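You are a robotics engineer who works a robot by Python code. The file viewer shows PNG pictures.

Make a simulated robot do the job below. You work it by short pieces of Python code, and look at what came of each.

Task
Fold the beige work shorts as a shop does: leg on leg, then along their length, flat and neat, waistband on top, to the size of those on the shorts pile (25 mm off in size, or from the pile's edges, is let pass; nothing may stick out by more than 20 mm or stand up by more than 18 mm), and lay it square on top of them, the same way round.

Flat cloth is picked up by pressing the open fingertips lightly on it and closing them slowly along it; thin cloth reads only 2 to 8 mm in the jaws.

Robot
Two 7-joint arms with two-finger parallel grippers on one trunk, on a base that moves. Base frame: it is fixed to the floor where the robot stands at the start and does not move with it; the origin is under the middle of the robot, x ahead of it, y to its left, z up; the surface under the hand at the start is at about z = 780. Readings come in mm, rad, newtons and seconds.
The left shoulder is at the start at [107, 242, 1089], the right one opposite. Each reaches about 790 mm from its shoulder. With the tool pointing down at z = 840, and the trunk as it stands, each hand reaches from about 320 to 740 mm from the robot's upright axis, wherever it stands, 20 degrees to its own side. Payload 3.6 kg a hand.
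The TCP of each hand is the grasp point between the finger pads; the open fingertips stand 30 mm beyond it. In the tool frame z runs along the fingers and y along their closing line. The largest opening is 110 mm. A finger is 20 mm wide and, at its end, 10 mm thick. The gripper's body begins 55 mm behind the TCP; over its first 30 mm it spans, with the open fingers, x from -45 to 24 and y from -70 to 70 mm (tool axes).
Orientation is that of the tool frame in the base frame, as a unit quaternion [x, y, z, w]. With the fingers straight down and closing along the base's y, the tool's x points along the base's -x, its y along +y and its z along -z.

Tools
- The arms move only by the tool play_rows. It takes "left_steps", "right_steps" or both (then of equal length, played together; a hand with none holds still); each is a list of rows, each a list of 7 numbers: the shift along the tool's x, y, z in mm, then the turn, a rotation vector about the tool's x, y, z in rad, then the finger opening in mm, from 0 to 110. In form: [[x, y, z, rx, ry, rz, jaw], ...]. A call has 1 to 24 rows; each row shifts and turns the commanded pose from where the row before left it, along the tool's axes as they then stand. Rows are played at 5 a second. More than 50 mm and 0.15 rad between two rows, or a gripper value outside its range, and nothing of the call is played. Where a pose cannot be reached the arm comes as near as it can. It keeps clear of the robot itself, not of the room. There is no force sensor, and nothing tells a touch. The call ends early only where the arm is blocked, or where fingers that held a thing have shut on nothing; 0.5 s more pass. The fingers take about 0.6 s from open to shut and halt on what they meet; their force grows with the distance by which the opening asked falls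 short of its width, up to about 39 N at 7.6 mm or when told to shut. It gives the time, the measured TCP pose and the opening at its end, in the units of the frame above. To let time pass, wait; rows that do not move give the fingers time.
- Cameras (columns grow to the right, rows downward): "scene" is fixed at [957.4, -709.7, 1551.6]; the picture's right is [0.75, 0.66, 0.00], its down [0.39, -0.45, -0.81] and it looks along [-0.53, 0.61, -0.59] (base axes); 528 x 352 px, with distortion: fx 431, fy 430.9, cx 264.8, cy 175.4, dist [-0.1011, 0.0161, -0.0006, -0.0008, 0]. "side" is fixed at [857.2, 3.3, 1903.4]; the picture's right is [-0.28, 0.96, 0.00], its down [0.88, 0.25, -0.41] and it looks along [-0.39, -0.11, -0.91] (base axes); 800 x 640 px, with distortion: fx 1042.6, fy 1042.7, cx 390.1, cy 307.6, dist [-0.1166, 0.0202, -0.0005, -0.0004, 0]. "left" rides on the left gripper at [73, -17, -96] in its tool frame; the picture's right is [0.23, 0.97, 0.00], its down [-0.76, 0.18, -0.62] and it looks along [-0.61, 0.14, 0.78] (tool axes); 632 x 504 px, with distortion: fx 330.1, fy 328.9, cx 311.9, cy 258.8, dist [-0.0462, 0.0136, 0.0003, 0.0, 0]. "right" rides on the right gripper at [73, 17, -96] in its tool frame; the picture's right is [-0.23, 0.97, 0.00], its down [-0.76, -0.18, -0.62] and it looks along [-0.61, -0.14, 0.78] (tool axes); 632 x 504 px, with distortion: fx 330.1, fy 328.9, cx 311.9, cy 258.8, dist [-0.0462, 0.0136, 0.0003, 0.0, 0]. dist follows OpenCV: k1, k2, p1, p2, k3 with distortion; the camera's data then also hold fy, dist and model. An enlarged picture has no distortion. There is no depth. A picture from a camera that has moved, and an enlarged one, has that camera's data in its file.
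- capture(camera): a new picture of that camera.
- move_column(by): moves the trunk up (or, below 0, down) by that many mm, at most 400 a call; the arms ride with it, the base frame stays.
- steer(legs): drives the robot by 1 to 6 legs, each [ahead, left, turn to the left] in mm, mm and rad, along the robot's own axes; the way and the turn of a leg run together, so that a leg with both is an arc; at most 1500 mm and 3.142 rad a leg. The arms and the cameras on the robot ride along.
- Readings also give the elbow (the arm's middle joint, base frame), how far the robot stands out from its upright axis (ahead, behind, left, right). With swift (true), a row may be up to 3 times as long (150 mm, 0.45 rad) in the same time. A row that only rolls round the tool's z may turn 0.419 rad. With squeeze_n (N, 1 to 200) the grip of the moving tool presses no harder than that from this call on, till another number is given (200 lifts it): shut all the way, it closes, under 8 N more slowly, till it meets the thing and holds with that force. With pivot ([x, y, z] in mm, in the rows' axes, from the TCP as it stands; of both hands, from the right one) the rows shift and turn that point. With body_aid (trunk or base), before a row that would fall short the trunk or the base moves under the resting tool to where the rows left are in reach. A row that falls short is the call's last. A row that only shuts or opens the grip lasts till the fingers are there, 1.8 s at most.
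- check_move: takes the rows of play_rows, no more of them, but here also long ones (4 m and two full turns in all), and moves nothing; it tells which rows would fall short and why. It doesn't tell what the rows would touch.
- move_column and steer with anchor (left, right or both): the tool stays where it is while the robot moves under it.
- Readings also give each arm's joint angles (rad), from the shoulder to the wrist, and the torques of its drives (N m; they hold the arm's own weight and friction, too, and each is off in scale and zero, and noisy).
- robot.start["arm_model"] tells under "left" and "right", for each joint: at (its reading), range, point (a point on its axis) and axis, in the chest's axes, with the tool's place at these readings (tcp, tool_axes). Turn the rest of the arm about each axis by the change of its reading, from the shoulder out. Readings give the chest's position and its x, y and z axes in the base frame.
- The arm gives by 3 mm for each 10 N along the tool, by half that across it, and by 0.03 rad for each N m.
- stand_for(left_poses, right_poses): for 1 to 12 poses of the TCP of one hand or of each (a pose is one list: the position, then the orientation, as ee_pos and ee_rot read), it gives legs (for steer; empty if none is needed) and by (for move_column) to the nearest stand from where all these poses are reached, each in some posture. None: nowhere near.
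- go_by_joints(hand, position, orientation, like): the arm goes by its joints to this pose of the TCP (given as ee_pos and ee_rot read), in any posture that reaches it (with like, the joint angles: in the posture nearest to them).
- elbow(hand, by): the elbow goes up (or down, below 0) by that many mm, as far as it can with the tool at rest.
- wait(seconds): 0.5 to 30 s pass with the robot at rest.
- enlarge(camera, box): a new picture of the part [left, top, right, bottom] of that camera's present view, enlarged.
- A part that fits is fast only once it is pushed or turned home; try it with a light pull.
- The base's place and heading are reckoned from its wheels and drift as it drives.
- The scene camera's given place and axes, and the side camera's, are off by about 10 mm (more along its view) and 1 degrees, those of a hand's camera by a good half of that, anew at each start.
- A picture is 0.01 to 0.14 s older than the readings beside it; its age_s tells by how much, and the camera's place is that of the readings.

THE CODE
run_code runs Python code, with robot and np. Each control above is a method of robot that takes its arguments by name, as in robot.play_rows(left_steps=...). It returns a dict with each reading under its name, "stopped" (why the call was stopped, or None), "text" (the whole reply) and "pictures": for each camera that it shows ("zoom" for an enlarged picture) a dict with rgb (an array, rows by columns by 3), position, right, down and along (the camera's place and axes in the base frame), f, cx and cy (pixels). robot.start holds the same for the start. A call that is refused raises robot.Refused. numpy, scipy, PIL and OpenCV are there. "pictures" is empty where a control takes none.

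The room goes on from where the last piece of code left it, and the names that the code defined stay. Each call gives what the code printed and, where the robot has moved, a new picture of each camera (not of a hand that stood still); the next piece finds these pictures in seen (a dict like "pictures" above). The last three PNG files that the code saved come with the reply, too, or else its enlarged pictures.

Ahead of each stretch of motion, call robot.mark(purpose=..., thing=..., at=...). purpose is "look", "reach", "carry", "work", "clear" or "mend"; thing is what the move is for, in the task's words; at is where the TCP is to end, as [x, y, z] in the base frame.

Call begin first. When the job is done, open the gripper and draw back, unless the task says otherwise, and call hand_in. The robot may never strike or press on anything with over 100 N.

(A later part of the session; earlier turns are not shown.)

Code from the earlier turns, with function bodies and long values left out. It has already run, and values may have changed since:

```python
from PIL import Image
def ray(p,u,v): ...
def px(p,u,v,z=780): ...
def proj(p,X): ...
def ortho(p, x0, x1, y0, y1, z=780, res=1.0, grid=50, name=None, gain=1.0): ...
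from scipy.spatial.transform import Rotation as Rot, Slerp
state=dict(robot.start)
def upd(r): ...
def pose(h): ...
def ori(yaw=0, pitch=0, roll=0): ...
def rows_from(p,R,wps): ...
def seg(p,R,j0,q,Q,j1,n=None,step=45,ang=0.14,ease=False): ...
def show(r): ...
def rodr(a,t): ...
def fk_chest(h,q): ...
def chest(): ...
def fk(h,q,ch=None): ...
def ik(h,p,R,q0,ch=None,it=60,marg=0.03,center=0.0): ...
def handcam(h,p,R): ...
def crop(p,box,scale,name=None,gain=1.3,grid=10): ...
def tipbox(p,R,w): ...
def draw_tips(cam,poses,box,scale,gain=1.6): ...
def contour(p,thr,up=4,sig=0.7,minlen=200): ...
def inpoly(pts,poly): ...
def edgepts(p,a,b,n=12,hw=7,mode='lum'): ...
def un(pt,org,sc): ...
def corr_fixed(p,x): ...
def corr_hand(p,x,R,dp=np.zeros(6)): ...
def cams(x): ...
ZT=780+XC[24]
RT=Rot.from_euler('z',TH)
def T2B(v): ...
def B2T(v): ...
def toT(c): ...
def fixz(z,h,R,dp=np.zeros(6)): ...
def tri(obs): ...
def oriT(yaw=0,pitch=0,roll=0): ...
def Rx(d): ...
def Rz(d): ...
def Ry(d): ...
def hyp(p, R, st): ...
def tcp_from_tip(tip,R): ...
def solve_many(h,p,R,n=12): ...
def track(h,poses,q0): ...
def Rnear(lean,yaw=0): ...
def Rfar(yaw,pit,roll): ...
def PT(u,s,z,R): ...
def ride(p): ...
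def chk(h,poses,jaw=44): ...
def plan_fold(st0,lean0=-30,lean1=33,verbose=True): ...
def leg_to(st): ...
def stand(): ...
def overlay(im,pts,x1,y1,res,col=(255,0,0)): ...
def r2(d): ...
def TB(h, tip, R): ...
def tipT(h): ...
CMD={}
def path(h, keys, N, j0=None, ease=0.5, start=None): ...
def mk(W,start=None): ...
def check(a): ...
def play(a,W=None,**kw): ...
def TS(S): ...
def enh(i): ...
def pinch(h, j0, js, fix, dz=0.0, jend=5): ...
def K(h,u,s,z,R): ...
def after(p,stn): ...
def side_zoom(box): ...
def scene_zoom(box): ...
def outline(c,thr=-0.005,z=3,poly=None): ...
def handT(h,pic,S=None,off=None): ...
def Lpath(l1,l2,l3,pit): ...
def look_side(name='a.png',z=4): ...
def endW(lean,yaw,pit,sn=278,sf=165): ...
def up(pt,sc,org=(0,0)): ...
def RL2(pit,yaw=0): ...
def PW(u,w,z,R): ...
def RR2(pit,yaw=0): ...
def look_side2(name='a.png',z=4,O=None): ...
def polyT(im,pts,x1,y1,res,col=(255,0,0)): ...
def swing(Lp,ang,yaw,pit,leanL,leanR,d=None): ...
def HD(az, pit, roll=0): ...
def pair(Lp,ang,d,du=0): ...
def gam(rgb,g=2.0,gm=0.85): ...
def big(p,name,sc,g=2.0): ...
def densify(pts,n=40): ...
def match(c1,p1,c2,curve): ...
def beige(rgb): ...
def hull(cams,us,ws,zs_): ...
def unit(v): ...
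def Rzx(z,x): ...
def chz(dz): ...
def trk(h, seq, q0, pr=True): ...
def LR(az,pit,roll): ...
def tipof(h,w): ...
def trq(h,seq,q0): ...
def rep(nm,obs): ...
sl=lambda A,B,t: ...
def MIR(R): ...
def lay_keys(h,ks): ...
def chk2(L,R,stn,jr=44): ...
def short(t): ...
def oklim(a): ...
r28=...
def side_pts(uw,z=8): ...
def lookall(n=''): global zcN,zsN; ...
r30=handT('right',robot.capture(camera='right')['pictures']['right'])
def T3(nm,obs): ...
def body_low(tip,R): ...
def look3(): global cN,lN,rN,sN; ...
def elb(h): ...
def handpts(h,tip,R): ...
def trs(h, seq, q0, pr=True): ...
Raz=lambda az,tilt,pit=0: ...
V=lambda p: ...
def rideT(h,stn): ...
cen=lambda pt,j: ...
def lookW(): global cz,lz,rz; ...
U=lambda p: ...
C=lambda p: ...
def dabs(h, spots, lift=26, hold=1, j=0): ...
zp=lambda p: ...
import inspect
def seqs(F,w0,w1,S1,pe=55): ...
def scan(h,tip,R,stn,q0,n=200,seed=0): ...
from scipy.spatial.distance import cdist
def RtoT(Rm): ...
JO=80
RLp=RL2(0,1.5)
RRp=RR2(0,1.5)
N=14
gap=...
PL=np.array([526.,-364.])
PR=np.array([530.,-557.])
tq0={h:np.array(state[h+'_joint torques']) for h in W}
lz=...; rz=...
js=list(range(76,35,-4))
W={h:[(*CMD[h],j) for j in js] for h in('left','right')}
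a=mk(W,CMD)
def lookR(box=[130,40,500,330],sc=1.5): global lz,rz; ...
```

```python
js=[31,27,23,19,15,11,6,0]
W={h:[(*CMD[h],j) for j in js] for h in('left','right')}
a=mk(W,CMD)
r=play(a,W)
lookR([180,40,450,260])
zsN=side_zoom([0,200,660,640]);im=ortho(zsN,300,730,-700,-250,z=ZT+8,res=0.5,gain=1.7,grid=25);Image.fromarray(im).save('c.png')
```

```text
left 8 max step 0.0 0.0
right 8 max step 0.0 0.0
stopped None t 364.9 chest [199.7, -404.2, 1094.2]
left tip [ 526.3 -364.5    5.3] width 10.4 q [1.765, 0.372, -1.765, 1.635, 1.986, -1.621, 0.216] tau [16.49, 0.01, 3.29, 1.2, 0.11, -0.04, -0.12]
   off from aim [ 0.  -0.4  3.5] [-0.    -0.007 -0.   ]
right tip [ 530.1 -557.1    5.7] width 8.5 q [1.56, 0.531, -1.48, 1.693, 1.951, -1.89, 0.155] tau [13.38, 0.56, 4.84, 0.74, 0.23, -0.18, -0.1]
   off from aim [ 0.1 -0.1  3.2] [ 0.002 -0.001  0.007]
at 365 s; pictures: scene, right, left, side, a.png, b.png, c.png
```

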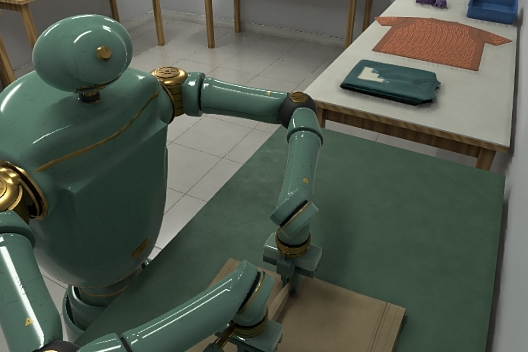

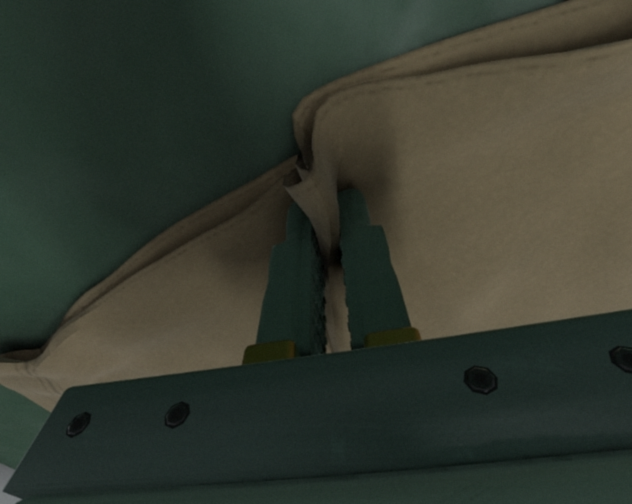

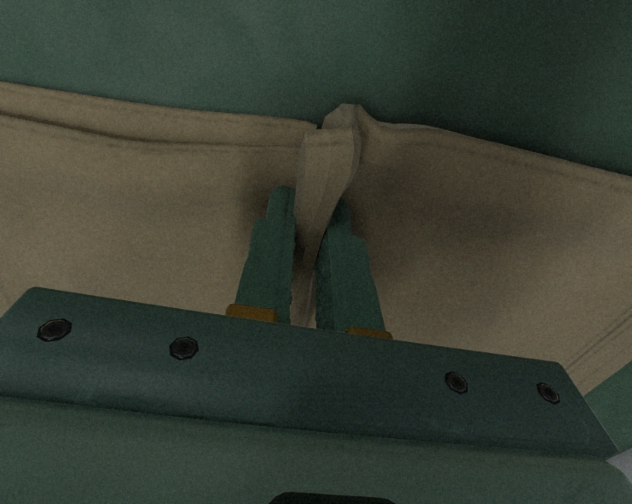

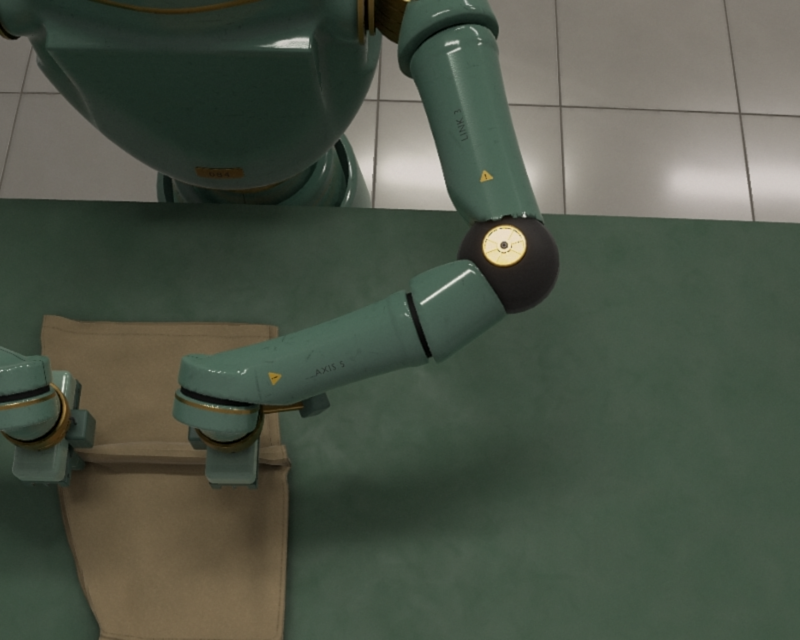

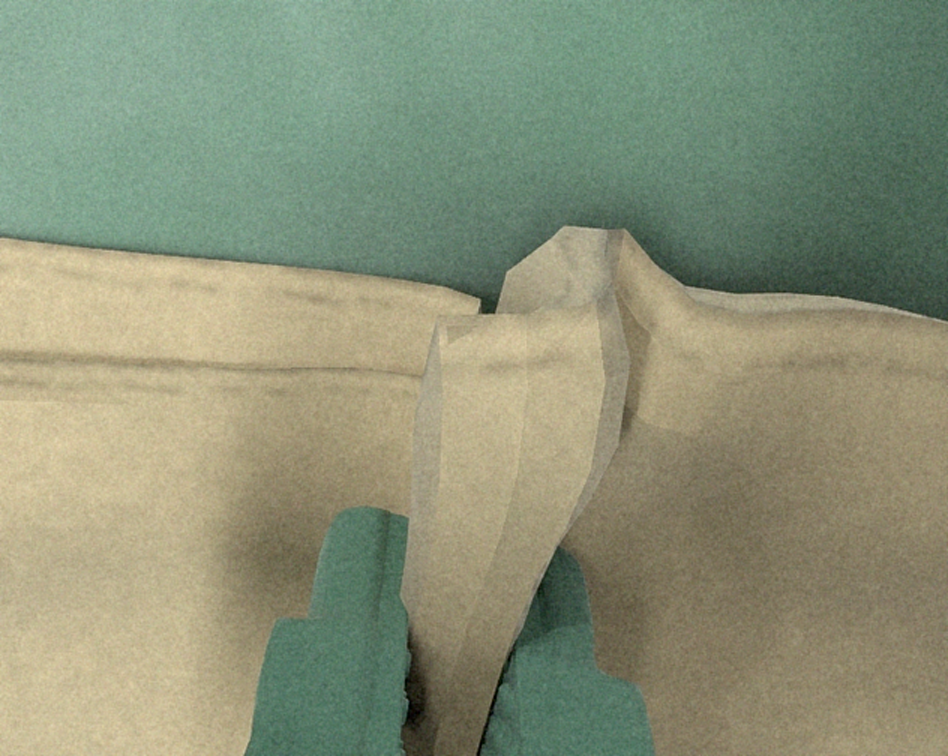

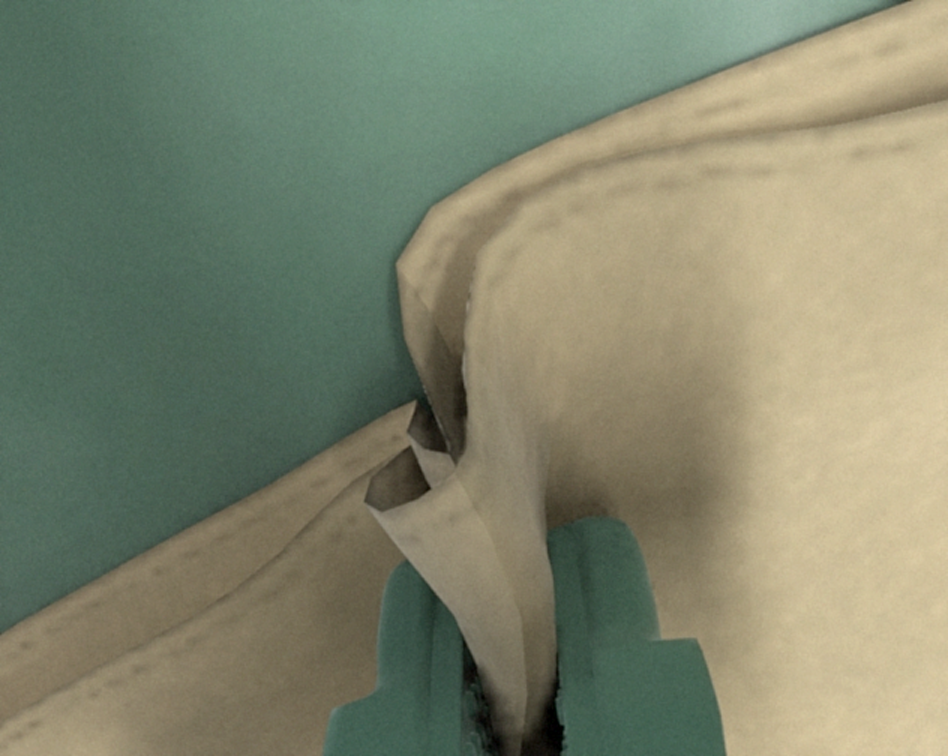

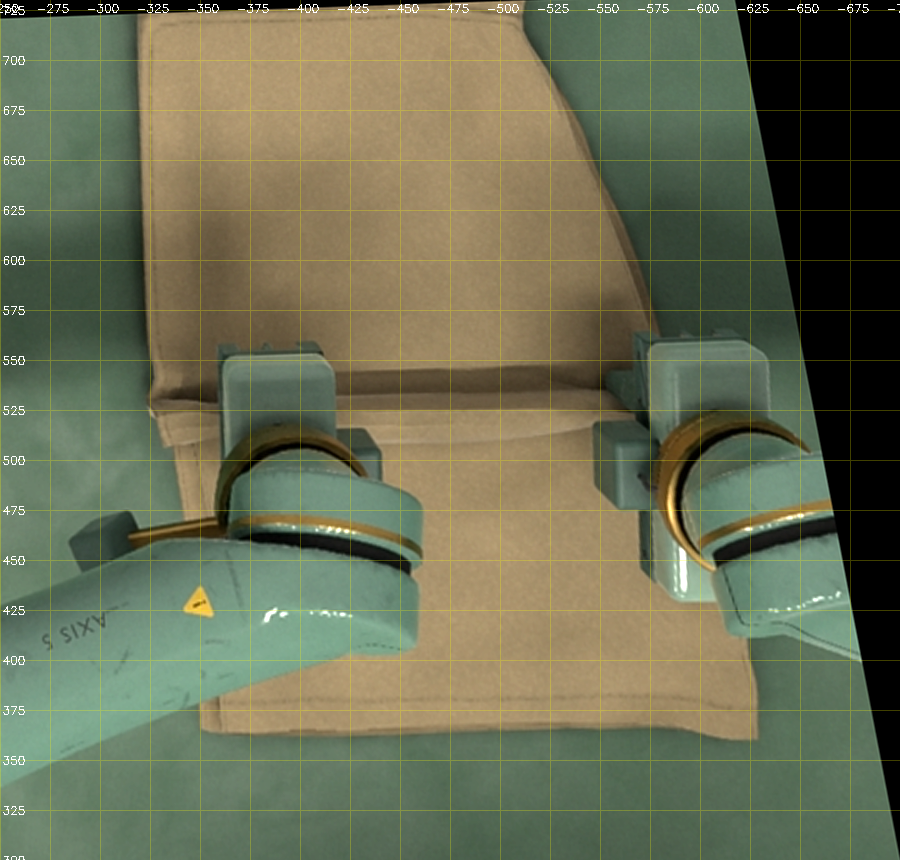

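```python
S0=tuple(stand());S1=(-8,-752,-9.0)
def toS0(tip,R,S1=S1):
    d=S0[2]-S1[2];return Rz(d).apply(np.array(tip,float)-[S1[0],S1[1],0])+[S0[0],S0[1],0],Rz(d)*R
cL,RcL=toS0((765,-846,308),RL2(60));cR,RcR=toS0((765,-1039,308),RR2(60));print(cL.round(),cR.round())
mid0=np.array([528,-460.5]);mid1=(cL[:2]+cR[:2])/2;half=96.5;yaw1=S0[2]-S1[2]
def both(mid,z,pit,yaw,half=half):
    d=Rz(yaw).apply([0,half,0]);m=np.array([mid[0],mid[1],z])
    return {'left':(m+d,RL2(pit,yaw)),'right':(m-d,RR2(pit,yaw))}
keys=[(0.25,534,0.0,75,4,1.5),(0.5,562,0.1,172,20,2.5),(0.72,635,0.45,258,42,5),(1.0,mid1[0],1,308,60,yaw1)]
W={}
for h in('left','right'):
    ks=[]
    for t,u,f,z,pit,yaw in keys:
        b=both((u,mid0[1]+(mid1[1]-mid0[1])*f),z,pit,yaw)[h];ks.append((t,*TB(h,*b),0))
    W[h]=path(h,ks,20,j0=0,ease=0.8,start=CMD[h])
a=mk(W,CMD)
print([round(float(np.linalg.norm(tipof('left',l)-tipof('right',r_))),1) for l,r_ in zip(W['left'],W['right'])])
print([tipof('left',l).round().tolist() for l in W['left'][::2]])
ok=oklim(a) and check(a)
sq=lambda h:[('far',both((805,-942.5),285,62,0)[h][0],both((805,-942.5),285,62,0)[h][1],S1),('down',*both((800,-942.5),190,62,0)[h],S1),('p2',*both((720,-942.5),170,62,0)[h],S1),('end',*both((535,-942.5),45,58,0)[h],S1)]
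for h in W: _=trs(h,[('c',tipof(h,W[h][-1]),RT.inv()*W[h][-1][1],S0)]+sq(h),state[h+'_joint angles'])
if ok:
    robot.mark(purpose='carry',thing='beige work shorts',at=[float(x) for x in W['left'][-1][0]])
    r=play(a,W);print(elb('left').round(),elb('right').round())
    lookR([130,0,500,330],1.4)
    cz=scene_zoom([260,130,528,352]);big(cz,'c.png',1.9,1.8)
```

```text
[ 785. -411.  308.] [ 815. -602.  308.]
left 20 max step 33.1 0.13
right 20 max step 35.1 0.13
[193.0, 193.0, 193.0, 193.0, 193.0, 193.0, 193.0, 193.0, 193.0, 193.0, 193.0, 193.0, 193.0, 193.0, 193.0, 192.9, 193.0, 193.0, 193.0, 193.0]
[[526.0, -364.0, 6.0], [527.0, -364.0, 22.0], [529.0, -364.0, 49.0], [533.0, -364.0, 88.0], [546.0, -366.0, 142.0], [575.0, -373.0, 203.0], [623.0, -384.0, 255.0], [683.0, -396.0, 285.0], [739.0, -404.0, 299.0], [775.0, -410.0, 306.0]]
every row is in reach
c       [ 2.    0.   -1.5   1.    1.19 -1.56  0.11] worst 0 elbow [ 419. -226.  368.] wrist [ 595. -450.  417.]
far     [ 1.94 -0.08 -1.5   0.74  1.04 -1.35 -0.04] worst 0 elbow [ 429. -632.  348.] wrist [ 610. -855.  387.]
down    [ 1.77 -0.04 -1.52  0.85  0.85 -1.31  0.1 ] worst 0 elbow [ 435. -620.  293.] wrist [ 605. -855.  292.]
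p2      [ 1.68  0.1  -1.49  1.33  0.87 -1.71  0.4 ] worst 0 elbow [ 442. -577.  266.] wrist [ 525. -855.  272.]
end     [ 1.27  0.1  -1.54  1.82  0.9  -2.36  0.94] worst 0 elbow [ 401. -571.  146.] wrist [ 347. -855.  161.]
c       [ 1.79  0.44 -1.12  1.19  1.18 -1.25 -0.64] worst 0 elbow [ 408. -790.  313.] wrist [ 629. -637.  420.]
far     [ 1.77  0.32 -1.12  0.95  1.09 -1.06 -0.79] worst 0 elbow [  349. -1128.   306.] wrist [  613. -1044.   390.]
down    [ 1.6   0.37 -1.15  1.04  0.91 -0.92 -0.7 ] worst 0 elbow [  338. -1141.   254.] wrist [  608. -1044.   295.]
p2      [ 1.45  0.6  -1.13  1.54  0.82 -1.13 -0.41] worst 0 elbow [  291. -1202.   223.] wrist [  528. -1044.   275.]
end     [ 1.    0.96 -1.15  2.19  0.5  -1.28 -0.02] worst 0 elbow [  167. -1268.   170.] wrist [  351. -1044.   163.]
stopped None t 369.5 chest [200.5, -404.0, 1094.0]
left tip [ 784.4 -413.3  308.5] width 8.3 q [2.094, 0.005, -1.665, 1.004, 1.3, -1.478, 0.143] tau [25.56, 6.35, 3.13, -1.31, -0.96, -1.03, -0.1]
   off from aim [-0.1 -1.6  0.6] [-0.004  0.002 -0.006]
right tip [ 816.4 -600.6  308.1] width 8.1 q [1.794, 0.433, -1.115, 1.187, 1.187, -1.258, -0.646] tau [20.36, 2.62, 6.06, -0.86, -1.36, -0.17, -0.15]
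   off from aim [1.4 1.3 0.2] [-0.001  0.005  0.006]
[ 414. -225.  390.] [ 409. -789.  314.]
at 370 s; pictures: scene, right, left, side, a.png, b.png, c.png
```

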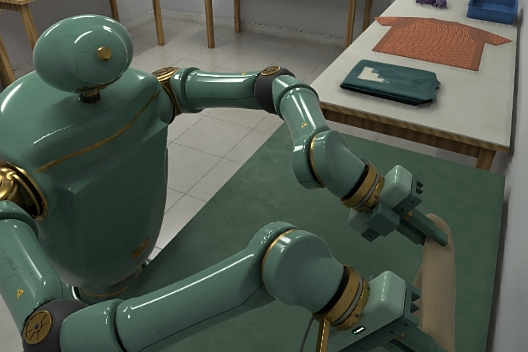

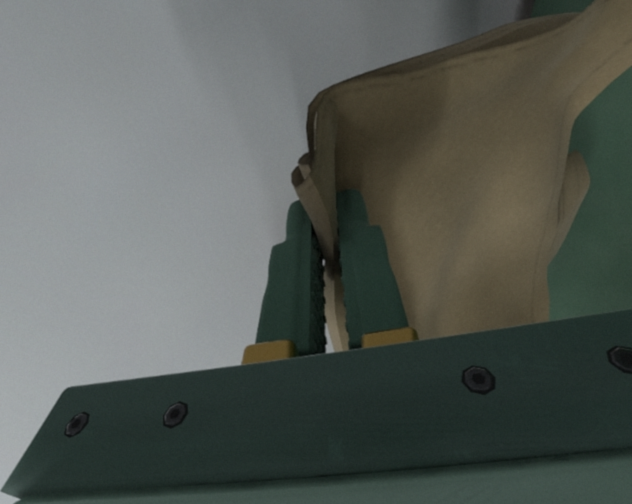

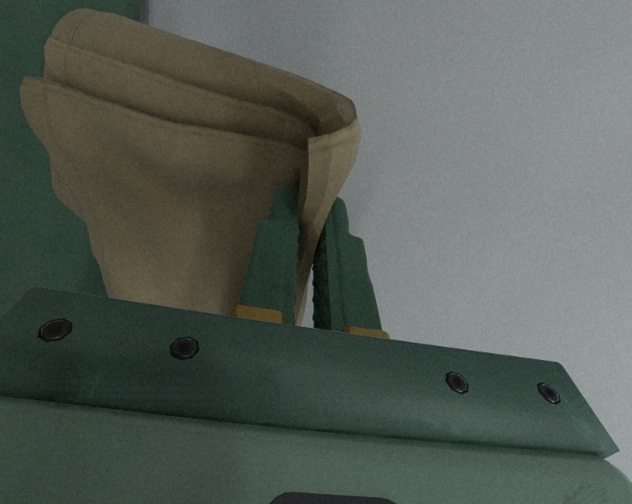

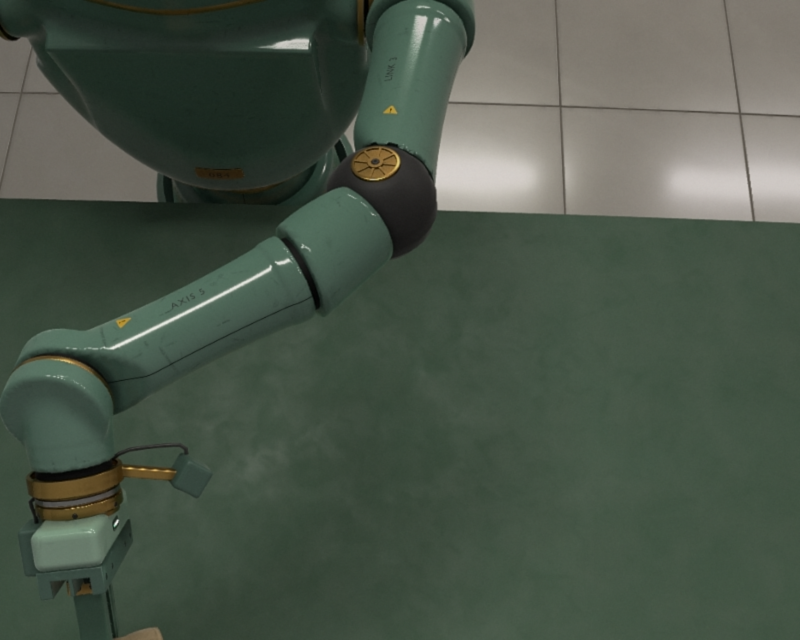

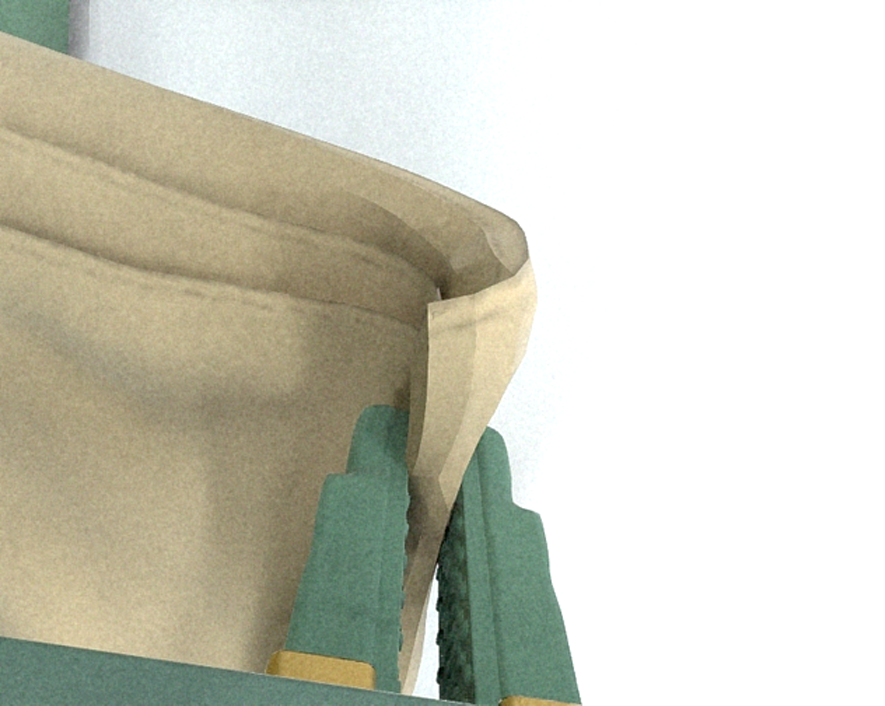

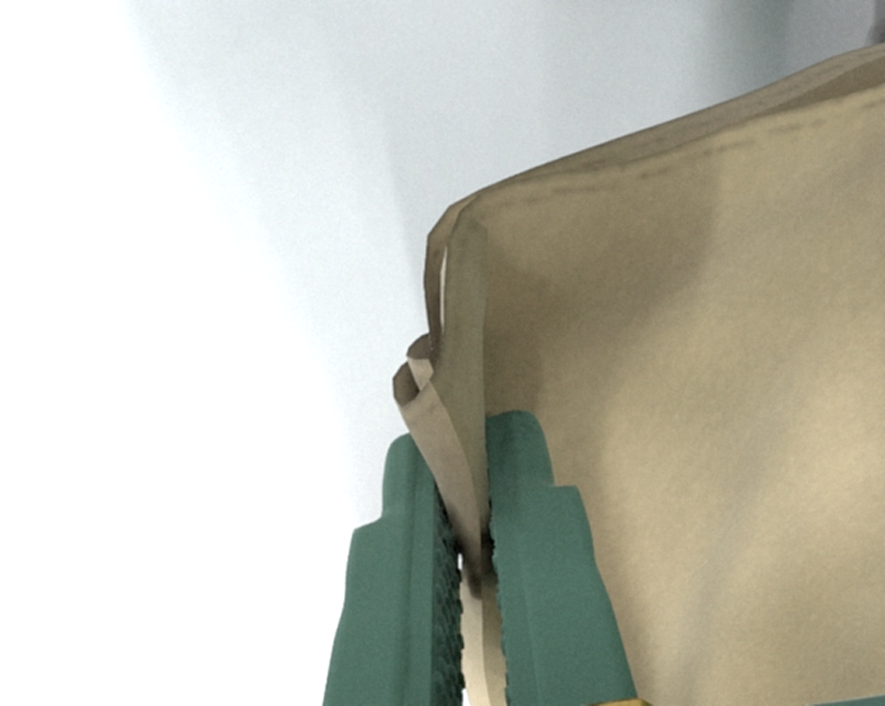

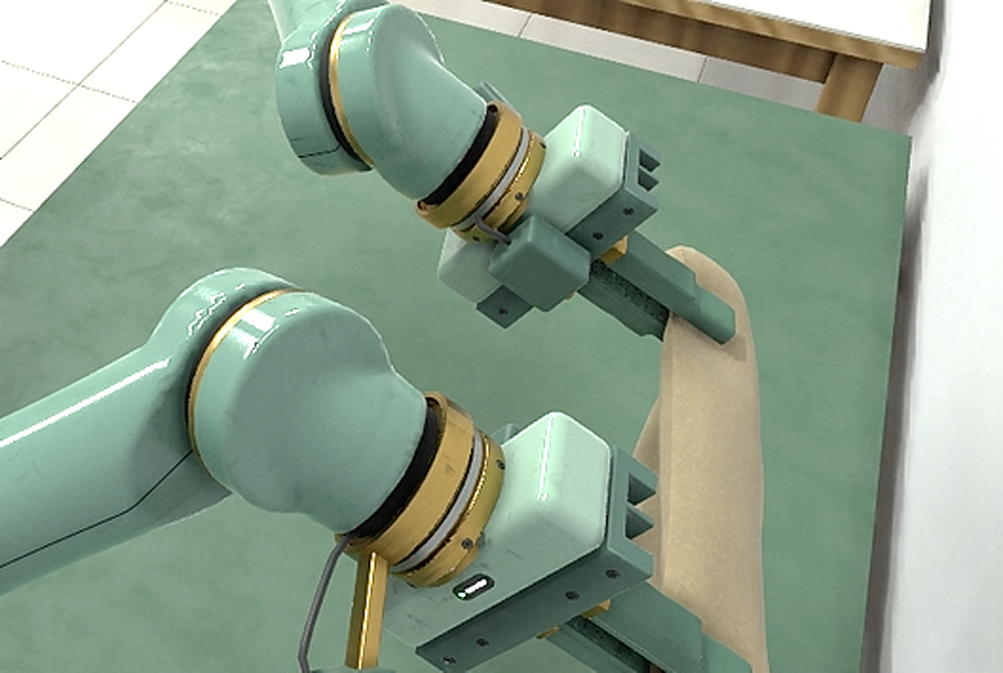

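```python
hangL=handT('left',robot.capture(camera='left')['pictures']['left']);hangR=handT('right',robot.capture(camera='right')['pictures']['right'])
leg=leg_to(S1);print(leg)
robot.mark(purpose='carry',thing='beige work shorts',at=[float(x) for x in TB('left',(765,-846,308),RL2(60))[0]])
r=upd(robot.steer(legs=[leg]))
for h in('left','right'): CMD[h]=pose(h);print(h,tipT(h).round(1),r[h+'_width'],elb(h).round(),(RT.inv()*pose(h)[1]).as_matrix()[:,2].round(3))
print(r['stopped'],r['t'],stand(),r['stands out'])
l60=handT('left',robot.capture(camera='left')['pictures']['left']);r60=handT('right',robot.capture(camera='right')['pictures']['right'])
big(l60,'a.png',1.8,2.0);big(r60,'b.png',1.8,2.0)
```

```text
[9.688138204966533, -311.5635067967841, -0.15925383412885413]
left [ 762.1 -847.2  308.4] 8.3 [ 427. -605.  390.] [ 0.864 -0.004 -0.503]
right [  764.8 -1037.9   308.5] 8.1 [  333. -1161.   314.] [ 0.864  0.007 -0.504]
None 375.1 [  -7.  -756.3   -9.2] [820.0, 300.0, 300.0, 430.0]
at 375 s; pictures: scene, right, left, side, a.png, b.png
```

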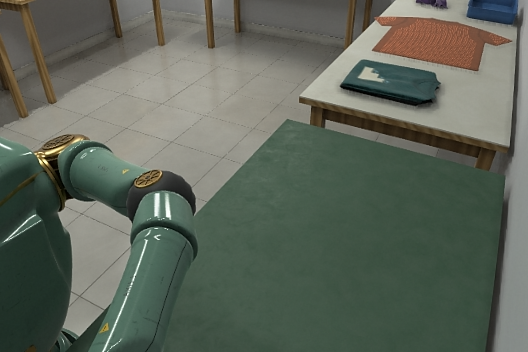

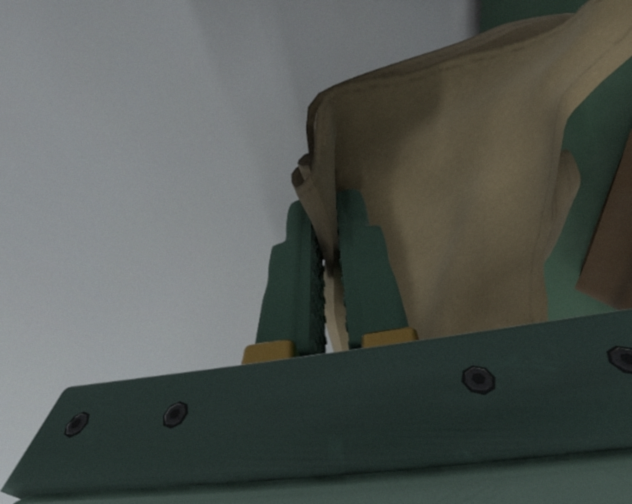

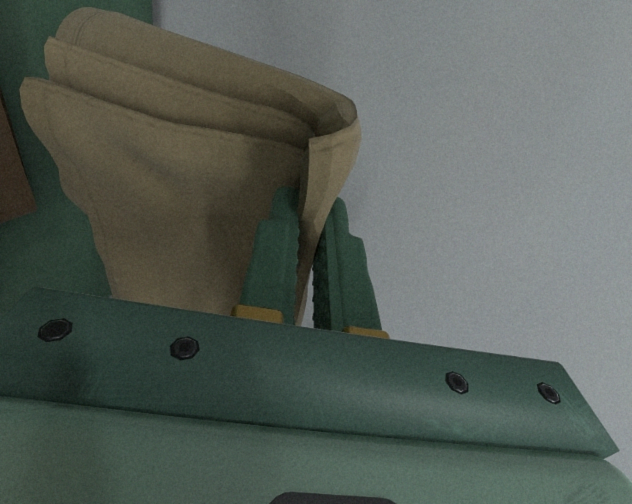

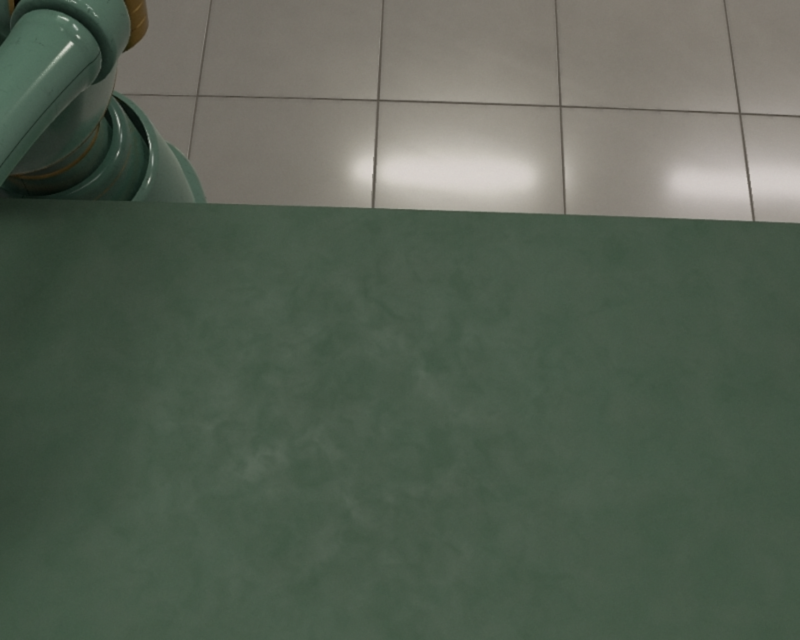

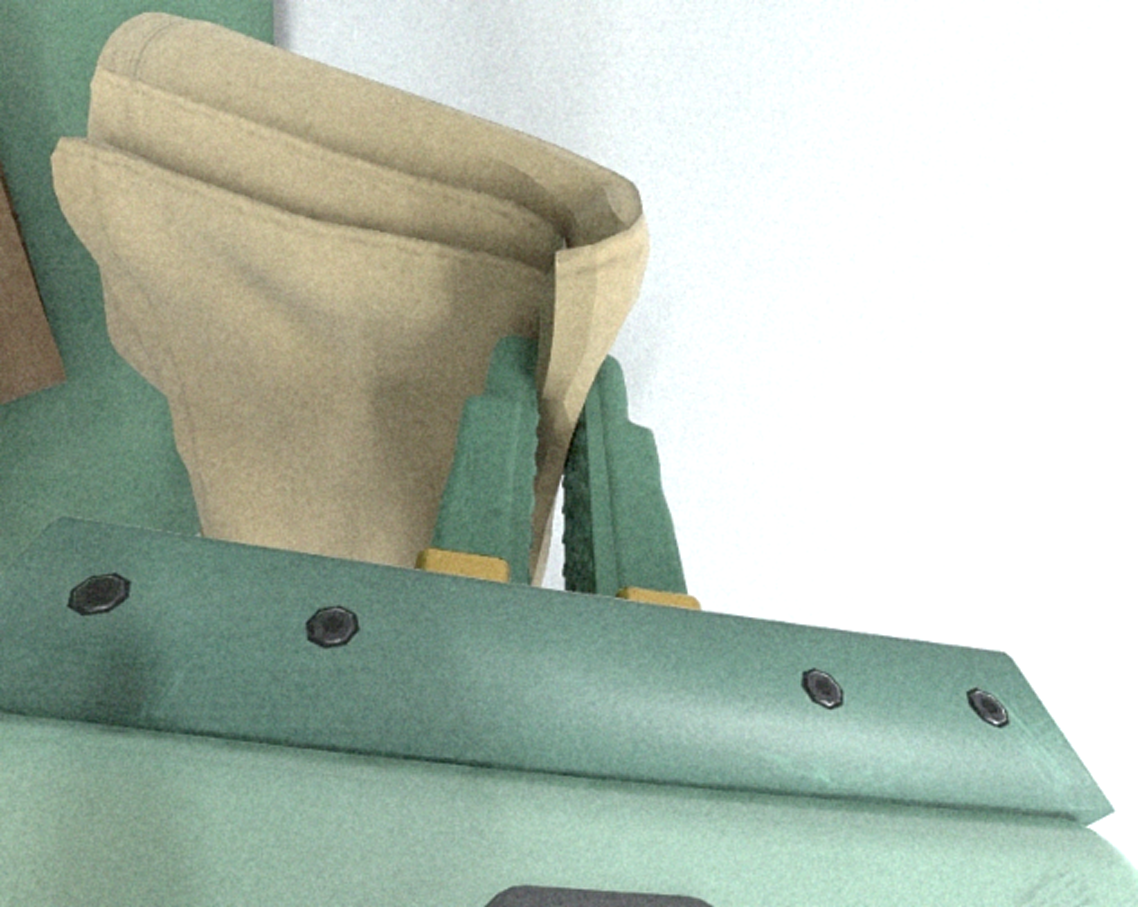

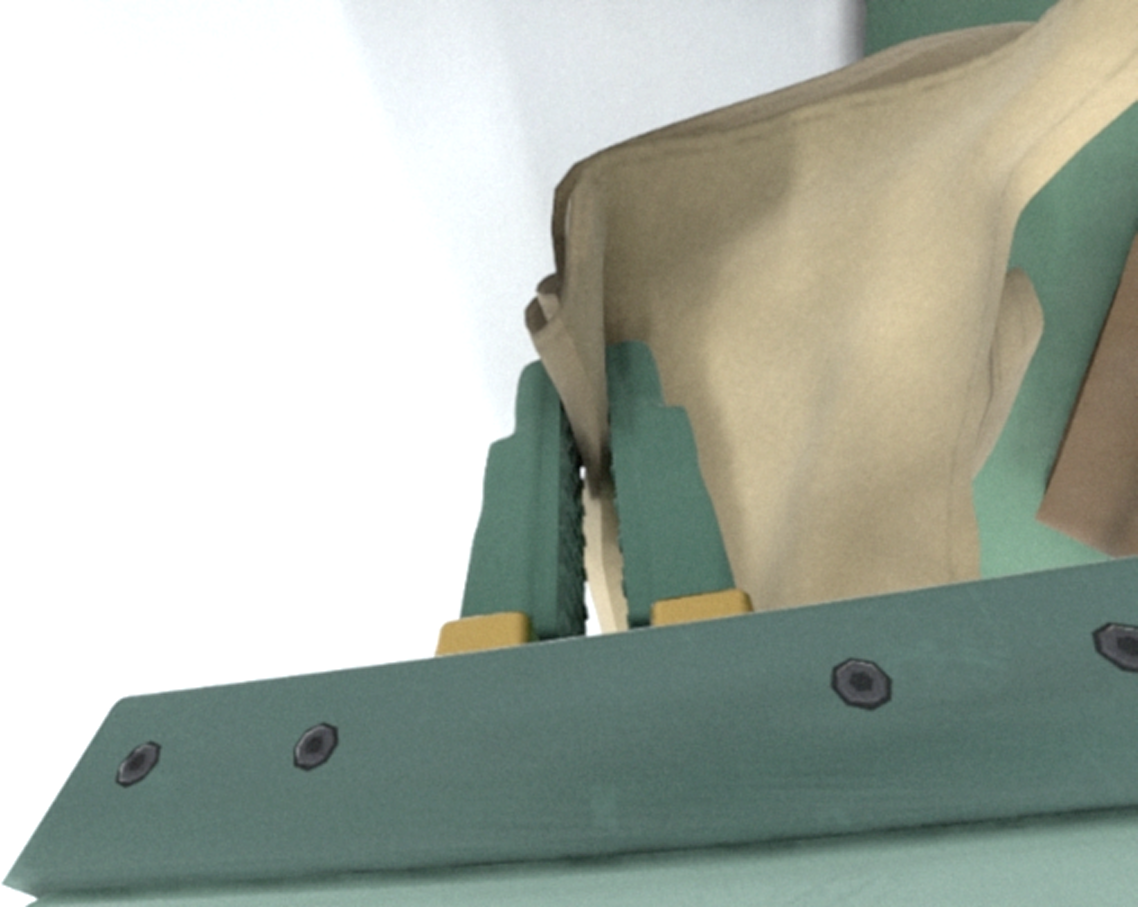

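```python
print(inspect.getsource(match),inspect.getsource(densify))
for z in(26,31):
    print('L edge',(px(l60,np.array([35,18,1]),np.array([211,155,100]),z=ZT+z)-[0,0,ZT]).round().tolist(), 'R edge',(px(r60,np.array([576,603,631,618]),np.array([289,215,130,307]),z=ZT+z)-[0,0,ZT]).round().tolist())
print('wall/table edge',(px(l60,np.array([152,152]),np.array([2,22]),z=ZT)).round().tolist(),(px(r60,np.array([481,479]),np.array([2,30]),z=ZT)).round().tolist())
lzz=handT('left',robot.enlarge(camera='left',box=[0,0,230,310])['pictures']['zoom']);big(lzz,'a.png',1.8,2.0)
rzz=handT('right',robot.enlarge(camera='right',box=[420,0,632,330])['pictures']['zoom']);big(rzz,'b.png',1.8,2.0)
print(lzz['rgb'].shape,rzz['rgb'].shape,np.round(l60['position']-[0,0,ZT]),np.round(r60['position']-[0,0,ZT]))
```

```text
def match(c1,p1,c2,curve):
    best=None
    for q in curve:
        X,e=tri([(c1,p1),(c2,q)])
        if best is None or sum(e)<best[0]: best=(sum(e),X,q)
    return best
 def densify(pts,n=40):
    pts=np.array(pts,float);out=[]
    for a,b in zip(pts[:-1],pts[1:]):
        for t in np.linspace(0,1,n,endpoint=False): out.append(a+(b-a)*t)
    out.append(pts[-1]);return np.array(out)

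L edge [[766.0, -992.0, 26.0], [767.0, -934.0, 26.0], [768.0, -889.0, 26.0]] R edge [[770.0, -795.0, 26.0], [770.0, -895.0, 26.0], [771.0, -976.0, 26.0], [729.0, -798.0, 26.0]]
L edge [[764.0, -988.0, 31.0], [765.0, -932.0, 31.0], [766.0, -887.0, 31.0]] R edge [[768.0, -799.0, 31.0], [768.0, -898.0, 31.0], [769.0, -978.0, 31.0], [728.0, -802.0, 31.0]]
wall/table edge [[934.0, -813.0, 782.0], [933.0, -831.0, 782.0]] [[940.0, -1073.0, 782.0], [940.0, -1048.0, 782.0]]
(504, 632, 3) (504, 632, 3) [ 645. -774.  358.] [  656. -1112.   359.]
at 377 s; pictures: a.png, b.png
```

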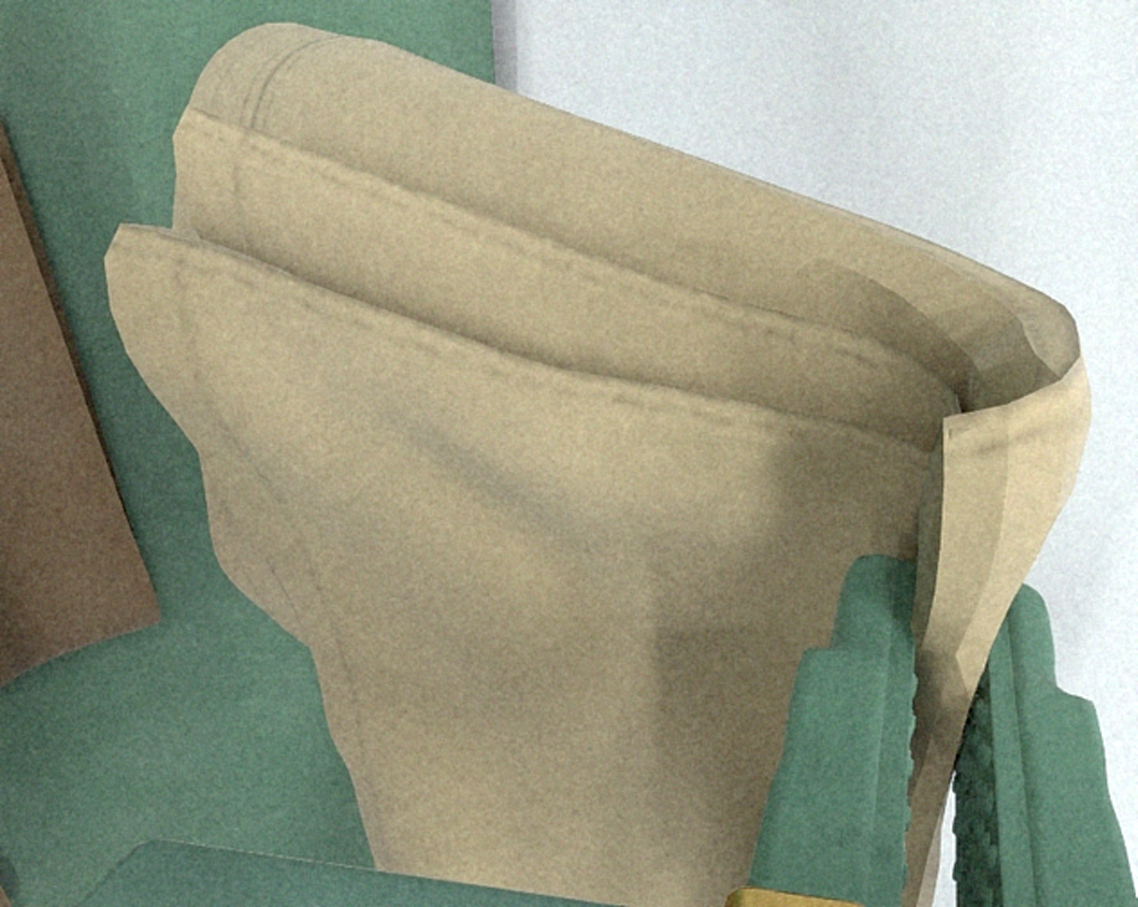

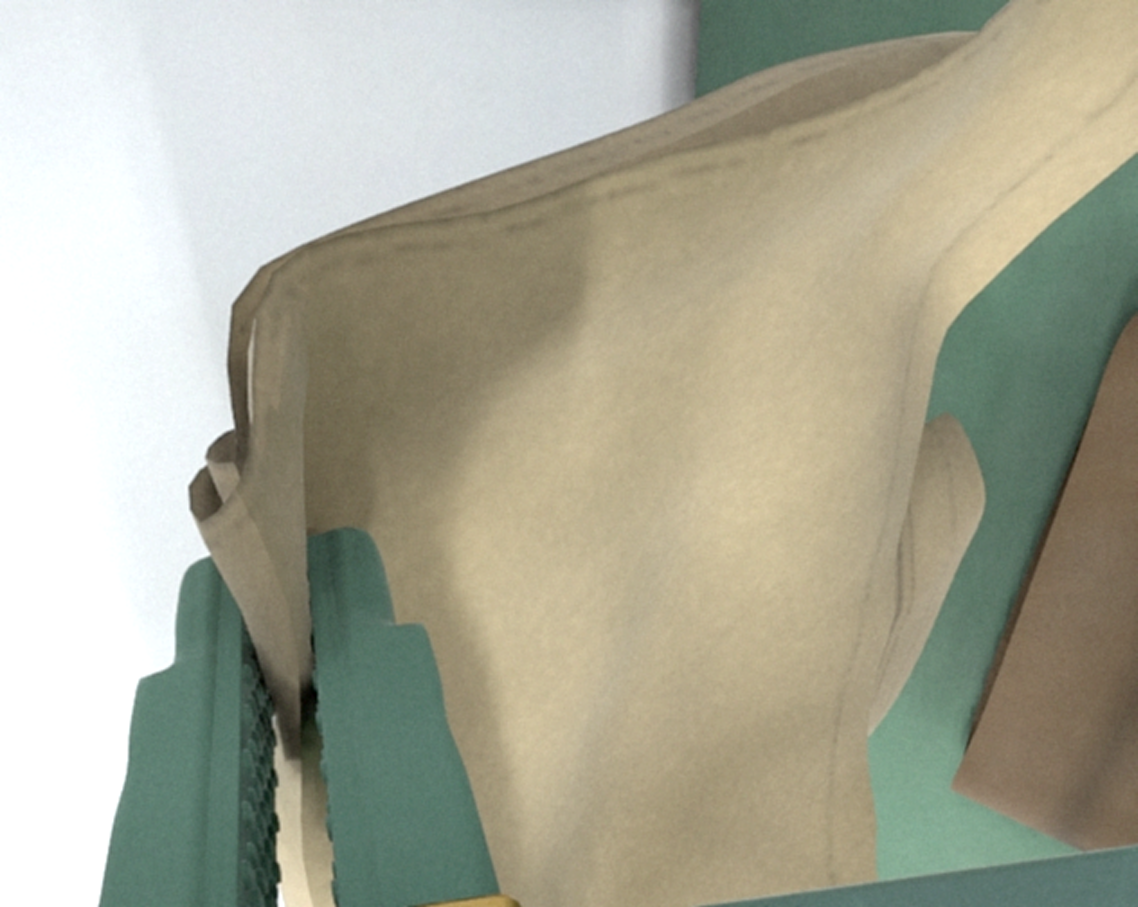

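```python
def P3(c,pts,z,sc=1.8):
    pts=np.array(pts,float);q=(pts+0.5)/sc-0.5
    return (np.atleast_2d(px(c,q[:,0],q[:,1],z=ZT+z))-[0,0,ZT]).round()
hemL=[(122,226),(106,262),(125,350),(198,455),(215,555),(310,650),(335,745),(375,868)]
hemR=[(1137,152),(1040,235),(948,330),(925,420),(895,600),(868,735),(876,870)]
for z in(140,155,170):
    print(z,'L',P3(lzz,hemL,z)[:,:2].tolist());print(z,'R',P3(rzz,hemR,z)[:,:2].tolist())
print('inner leg corner',[P3(lzz,[(192,110)],z).tolist() for z in(140,155,170)])
for z in(65,80): print('waist',z,P3(lzz,[(275,24),(215,60)],z).tolist(),P3(rzz,[(945,415),(985,495),(875,730)],z).tolist())
# fold's ends
print('left end',[P3(lzz,[(1078,335),(945,420)],z).tolist() for z in(300,310,320)])
print('right end',[P3(rzz,[(235,305),(195,500)],z).tolist() for z in(295,305,320)])
```

```text
140 L [[740.0, -839.0], [736.0, -845.0], [734.0, -860.0], [742.0, -883.0], [740.0, -906.0], [755.0, -938.0], [755.0, -970.0], [759.0, -1023.0]]
140 R [[739.0, -1056.0], [749.0, -1043.0], [761.0, -1023.0], [761.0, -1003.0], [757.0, -954.0], [755.0, -908.0], [743.0, -858.0]]
155 L [[733.0, -835.0], [729.0, -840.0], [728.0, -854.0], [735.0, -875.0], [733.0, -897.0], [747.0, -927.0], [748.0, -957.0], [751.0, -1006.0]]
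155 R [[733.0, -1060.0], [743.0, -1047.0], [754.0, -1029.0], [754.0, -1010.0], [750.0, -965.0], [748.0, -922.0], [737.0, -876.0]]
170 L [[727.0, -830.0], [723.0, -835.0], [722.0, -848.0], [728.0, -868.0], [727.0, -888.0], [740.0, -916.0], [740.0, -943.0], [743.0, -989.0]]
170 R [[727.0, -1064.0], [737.0, -1052.0], [747.0, -1035.0], [747.0, -1018.0], [744.0, -976.0], [742.0, -936.0], [731.0, -893.0]]
inner leg corner [[[756.0, -820.0, 140.0]], [[748.0, -817.0, 155.0]], [[741.0, -814.0, 170.0]]]
waist 65 [[817.0, -816.0, 65.0], [801.0, -825.0, 65.0]] [[792.0, -968.0, 65.0], [776.0, -946.0, 65.0], [787.0, -842.0, 65.0]]
waist 80 [[809.0, -814.0, 80.0], [793.0, -822.0, 80.0]] [[785.0, -976.0, 80.0], [769.0, -955.0, 80.0], [780.0, -856.0, 80.0]]
left end [[[802.0, -811.0, 300.0], [761.0, -818.0, 300.0]], [[775.0, -805.0, 310.0], [741.0, -810.0, 310.0]], [[748.0, -798.0, 320.0], [721.0, -803.0, 320.0]]]
right end [[[785.0, -1077.0, 295.0], [826.0, -1032.0, 295.0]], [[765.0, -1083.0, 305.0], [799.0, -1045.0, 305.0]], [[734.0, -1091.0, 320.0], [759.0, -1063.0, 320.0]]]
at 377 s; pictures: none, as the robot has not moved
```

```python
print(px(r30,np.array([0,110]),np.array([350,335]),z=0).round().tolist(),px(r28,np.array([0,49]),np.array([416,410.7]),z=0).round().tolist())
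def elbow_sim(h,q,by):
    q=np.array(q,float);p,Rm,pts,axs=fk(h,q);R=Rot.from_matrix(Rm);z0=pts[3][2]
    for i in range(200):
        pp,RR,pts,axs=fk(h,q)
        if abs(pts[3][2]-z0)>=abs(by):break
        J=np.concatenate([np.cross(axs,pp-pts).T/300,axs.T]);n=np.linalg.svd(J)[2][-1]
        if (fk(h,q+0.01*n)[2][3][2]-pts[3][2])*by<0:n=-n
        q=ik(h,p,R,q+0.02*n,it=5)[0]
    return q
WM=-941.5
LAY=[('far',832,250,64),('a',787,232,64),('b',750,188,62),('c',700,180,61),('d',650,163,60),('e',600,130,58),('f',560,88,57),('end',536,47,56),('back',470,50,54),('up',480,150,35)]
SN=tuple(stand())
for by in(0,-50,-70):
    q0=elbow_sim('right',state['right_joint angles'],by) if by else state['right_joint angles'];print('by',by)
    _=trs('right',[(n,*both((u,WM),z,p,0)['right'],SN) for n,u,z,p in LAY],q0)
_=trs('left',[(n,*both((u,WM),z,p,0)['left'],SN) for n,u,z,p in LAY],state['left_joint angles'])
print([round(body_low(*both((u,WM),z,p,0)['left'])) for n,u,z,p in LAY])
```

```text
[[-1148.0, -1354.0, 0.0], [-565.0, -1364.0, 0.0]] [[-1277.0, -1360.0, 0.0], [-1011.0, -1362.0, 0.0]]
by 0
far     [ 1.73  0.23 -1.13  0.75  1.01 -0.86 -0.9 ] worst 0 elbow [  358. -1102.   294.] wrist [  636. -1043.   348.]
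a       [ 1.63  0.42 -1.13  1.16  0.92 -1.01 -0.63] worst 0 elbow [  333. -1156.   265.] wrist [  591. -1043.   330.]
b       [ 1.52  0.52 -1.13  1.38  0.87 -1.09 -0.5 ] worst 0 elbow [  311. -1183.   237.] wrist [  558. -1043.   293.]
c       [ 1.46  0.64 -1.11  1.64  0.88 -1.22 -0.37] worst 0 elbow [  283. -1212.   226.] wrist [  510. -1043.   288.]
d       [ 1.38  0.75 -1.1   1.86  0.87 -1.31 -0.25] worst 0 elbow [  254. -1236.   216.] wrist [  462. -1043.   275.]
e       [ 1.28  0.85 -1.11  2.05  0.83 -1.37 -0.15] worst 0 elbow [  223. -1255.   203.] wrist [  416. -1043.   248.]
f       [ 1.15  0.92 -1.14  2.16  0.71 -1.36 -0.07] worst 0 elbow [  194. -1266.   188.] wrist [  378. -1043.   209.]
end     [ 1.04  0.95 -1.16  2.19  0.58 -1.31 -0.03] worst 0 elbow [  174. -1268.   174.] wrist [  356. -1043.   172.]
back    [ 0.95  1.08 -1.15  2.41  0.58 -1.43  0.08] worst 0 elbow [  138. -1287.   185.] wrist [  294. -1043.   181.]
up      [ 1.46  0.97 -1.07  2.3   1.62 -1.89  0.07] worst 0 elbow [  208. -1279.   252.] wrist [  356. -1043.   332.]
by -50
far     [ 1.63  0.16 -0.76  0.75  0.81 -0.97 -1.02] worst 0 elbow [  361. -1085.   269.] wrist [  636. -1043.   348.]
a       [ 1.47  0.31 -0.76  1.16  0.8  -1.15 -0.81] worst 0 elbow [  337. -1128.   223.] wrist [  591. -1043.   330.]
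b       [ 1.33  0.4  -0.77  1.38  0.78 -1.22 -0.7 ] worst 0 elbow [  311. -1152.   188.] wrist [  558. -1043.   293.]
c       [ 1.23  0.5  -0.75  1.64  0.82 -1.37 -0.57] worst 0 elbow [  284. -1178.   169.] wrist [  510. -1043.   288.]
d       [ 1.12  0.6  -0.74  1.86  0.84 -1.46 -0.46] worst 0 elbow [  252. -1201.   153.] wrist [  462. -1043.   275.]
e       [ 1.    0.7  -0.74  2.05  0.83 -1.51 -0.36] worst 0 elbow [  216. -1221.   138.] wrist [  416. -1043.   248.]
f       [ 0.85  0.78 -0.75  2.16  0.73 -1.46 -0.3 ] worst 0 elbow [  178. -1235.   125.] wrist [  378. -1043.   209.]
end     [ 0.73  0.82 -0.78  2.19  0.6  -1.38 -0.27] worst 0 elbow [  150. -1239.   115.] wrist [  356. -1043.   172.]
back    [ 0.61  0.94 -0.75  2.41  0.62 -1.48 -0.15] worst 0 elbow [  111. -1261.   129.] wrist [  294. -1043.   181.]
up      [ 1.23  0.87 -0.8   2.3   1.67 -2.11  0.09] worst 0 elbow [  214. -1262.   205.] wrist [  356. -1043.   332.]
by -70
far     [ 1.58  0.1  -0.57  0.75  0.7  -1.01 -1.1 ] worst 0 elbow [  363. -1072.   259.] wrist [  636. -1043.   348.]
a       [ 1.4   0.22 -0.57  1.16  0.72 -1.21 -0.92] worst 0 elbow [  339. -1107.   204.] wrist [  591. -1043.   330.]
b       [ 1.25  0.3  -0.58  1.38  0.72 -1.29 -0.82] worst 0 elbow [  312. -1127.   165.] wrist [  558. -1043.   293.]
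c       [ 1.13  0.39 -0.56  1.64  0.77 -1.44 -0.7 ] worst 0 elbow [  285. -1149.   140.] wrist [  510. -1043.   288.]
d       [ 1.01  0.47 -0.55  1.86  0.81 -1.55 -0.6 ] worst 0 elbow [  252. -1169.   119.] wrist [  462. -1043.   275.]
e       [ 0.87  0.56 -0.54  2.05  0.81 -1.59 -0.51] worst 0 elbow [  213. -1188.   101.] wrist [  416. -1043.   248.]
f       [ 0.71  0.63 -0.55  2.16  0.72 -1.53 -0.47] worst 0 elbow [  169. -1201.    85.] wrist [  378. -1043.   209.]
end     [ 0.58  0.68 -0.57  2.19  0.61 -1.43 -0.46] worst 0 elbow [  137. -1206.    77.] wrist [  356. -1043.   172.]
back    [ 0.43  0.79 -0.52  2.41  0.64 -1.54 -0.35] worst 0 elbow [   92. -1227.    85.] wrist [  294. -1043.   181.]
up      [ 1.13  0.79 -0.66  2.3   1.7  -2.25  0.11] worst 0 elbow [  218. -1246.   179.] wrist [  356. -1043.   332.]
far     [ 1.9  -0.17 -1.62  0.52  1.   -1.12 -0.11] worst 0 elbow [ 420. -658.  331.] wrist [ 633. -853.  345.]
a       [ 1.86  0.01 -1.57  0.98  0.94 -1.41  0.17] worst 0 elbow [ 439. -606.  320.] wrist [ 588. -854.  327.]
b       [ 1.76  0.07 -1.54  1.19  0.91 -1.56  0.32] worst 0 elbow [ 443. -587.  291.] wrist [ 555. -854.  290.]
c       [ 1.72  0.12 -1.5   1.42  0.97 -1.8   0.47] worst 0 elbow [ 444. -571.  277.] wrist [ 507. -854.  286.]
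d       [ 1.66  0.14 -1.5   1.61  1.03 -2.01  0.64] worst 0 elbow [ 443. -565.  260.] wrist [ 458. -854.  272.]
e       [ 1.59  0.14 -1.53  1.75  1.11 -2.19  0.83] worst 0 elbow [ 439. -566.  238.] wrist [ 412. -854.  246.]
f       [ 1.52  0.12 -1.61  1.82  1.13 -2.29  1.  ] worst 0 elbow [ 432. -570.  215.] wrist [ 375. -854.  207.]
end     [ 1.46  0.1  -1.69  1.83  1.1  -2.3   1.08] worst 0 elbow [ 424. -574.  194.] wrist [ 353. -854.  169.]
back    [ 1.43  0.04 -1.71  1.97  1.43 -2.7   1.47] worst 0 elbow [ 417. -593.  185.] wrist [ 291. -854.  178.]
up      [ 1.9   0.1  -1.57  1.93  1.89 -2.24  1.17] worst 0 elbow [ 443. -579.  333.] wrist [ 353. -854.  329.]
[224, 206, 166, 160, 145, 116, 76, 36, 43, 179]
at 377 s; pictures: none, as the robot has not moved
```

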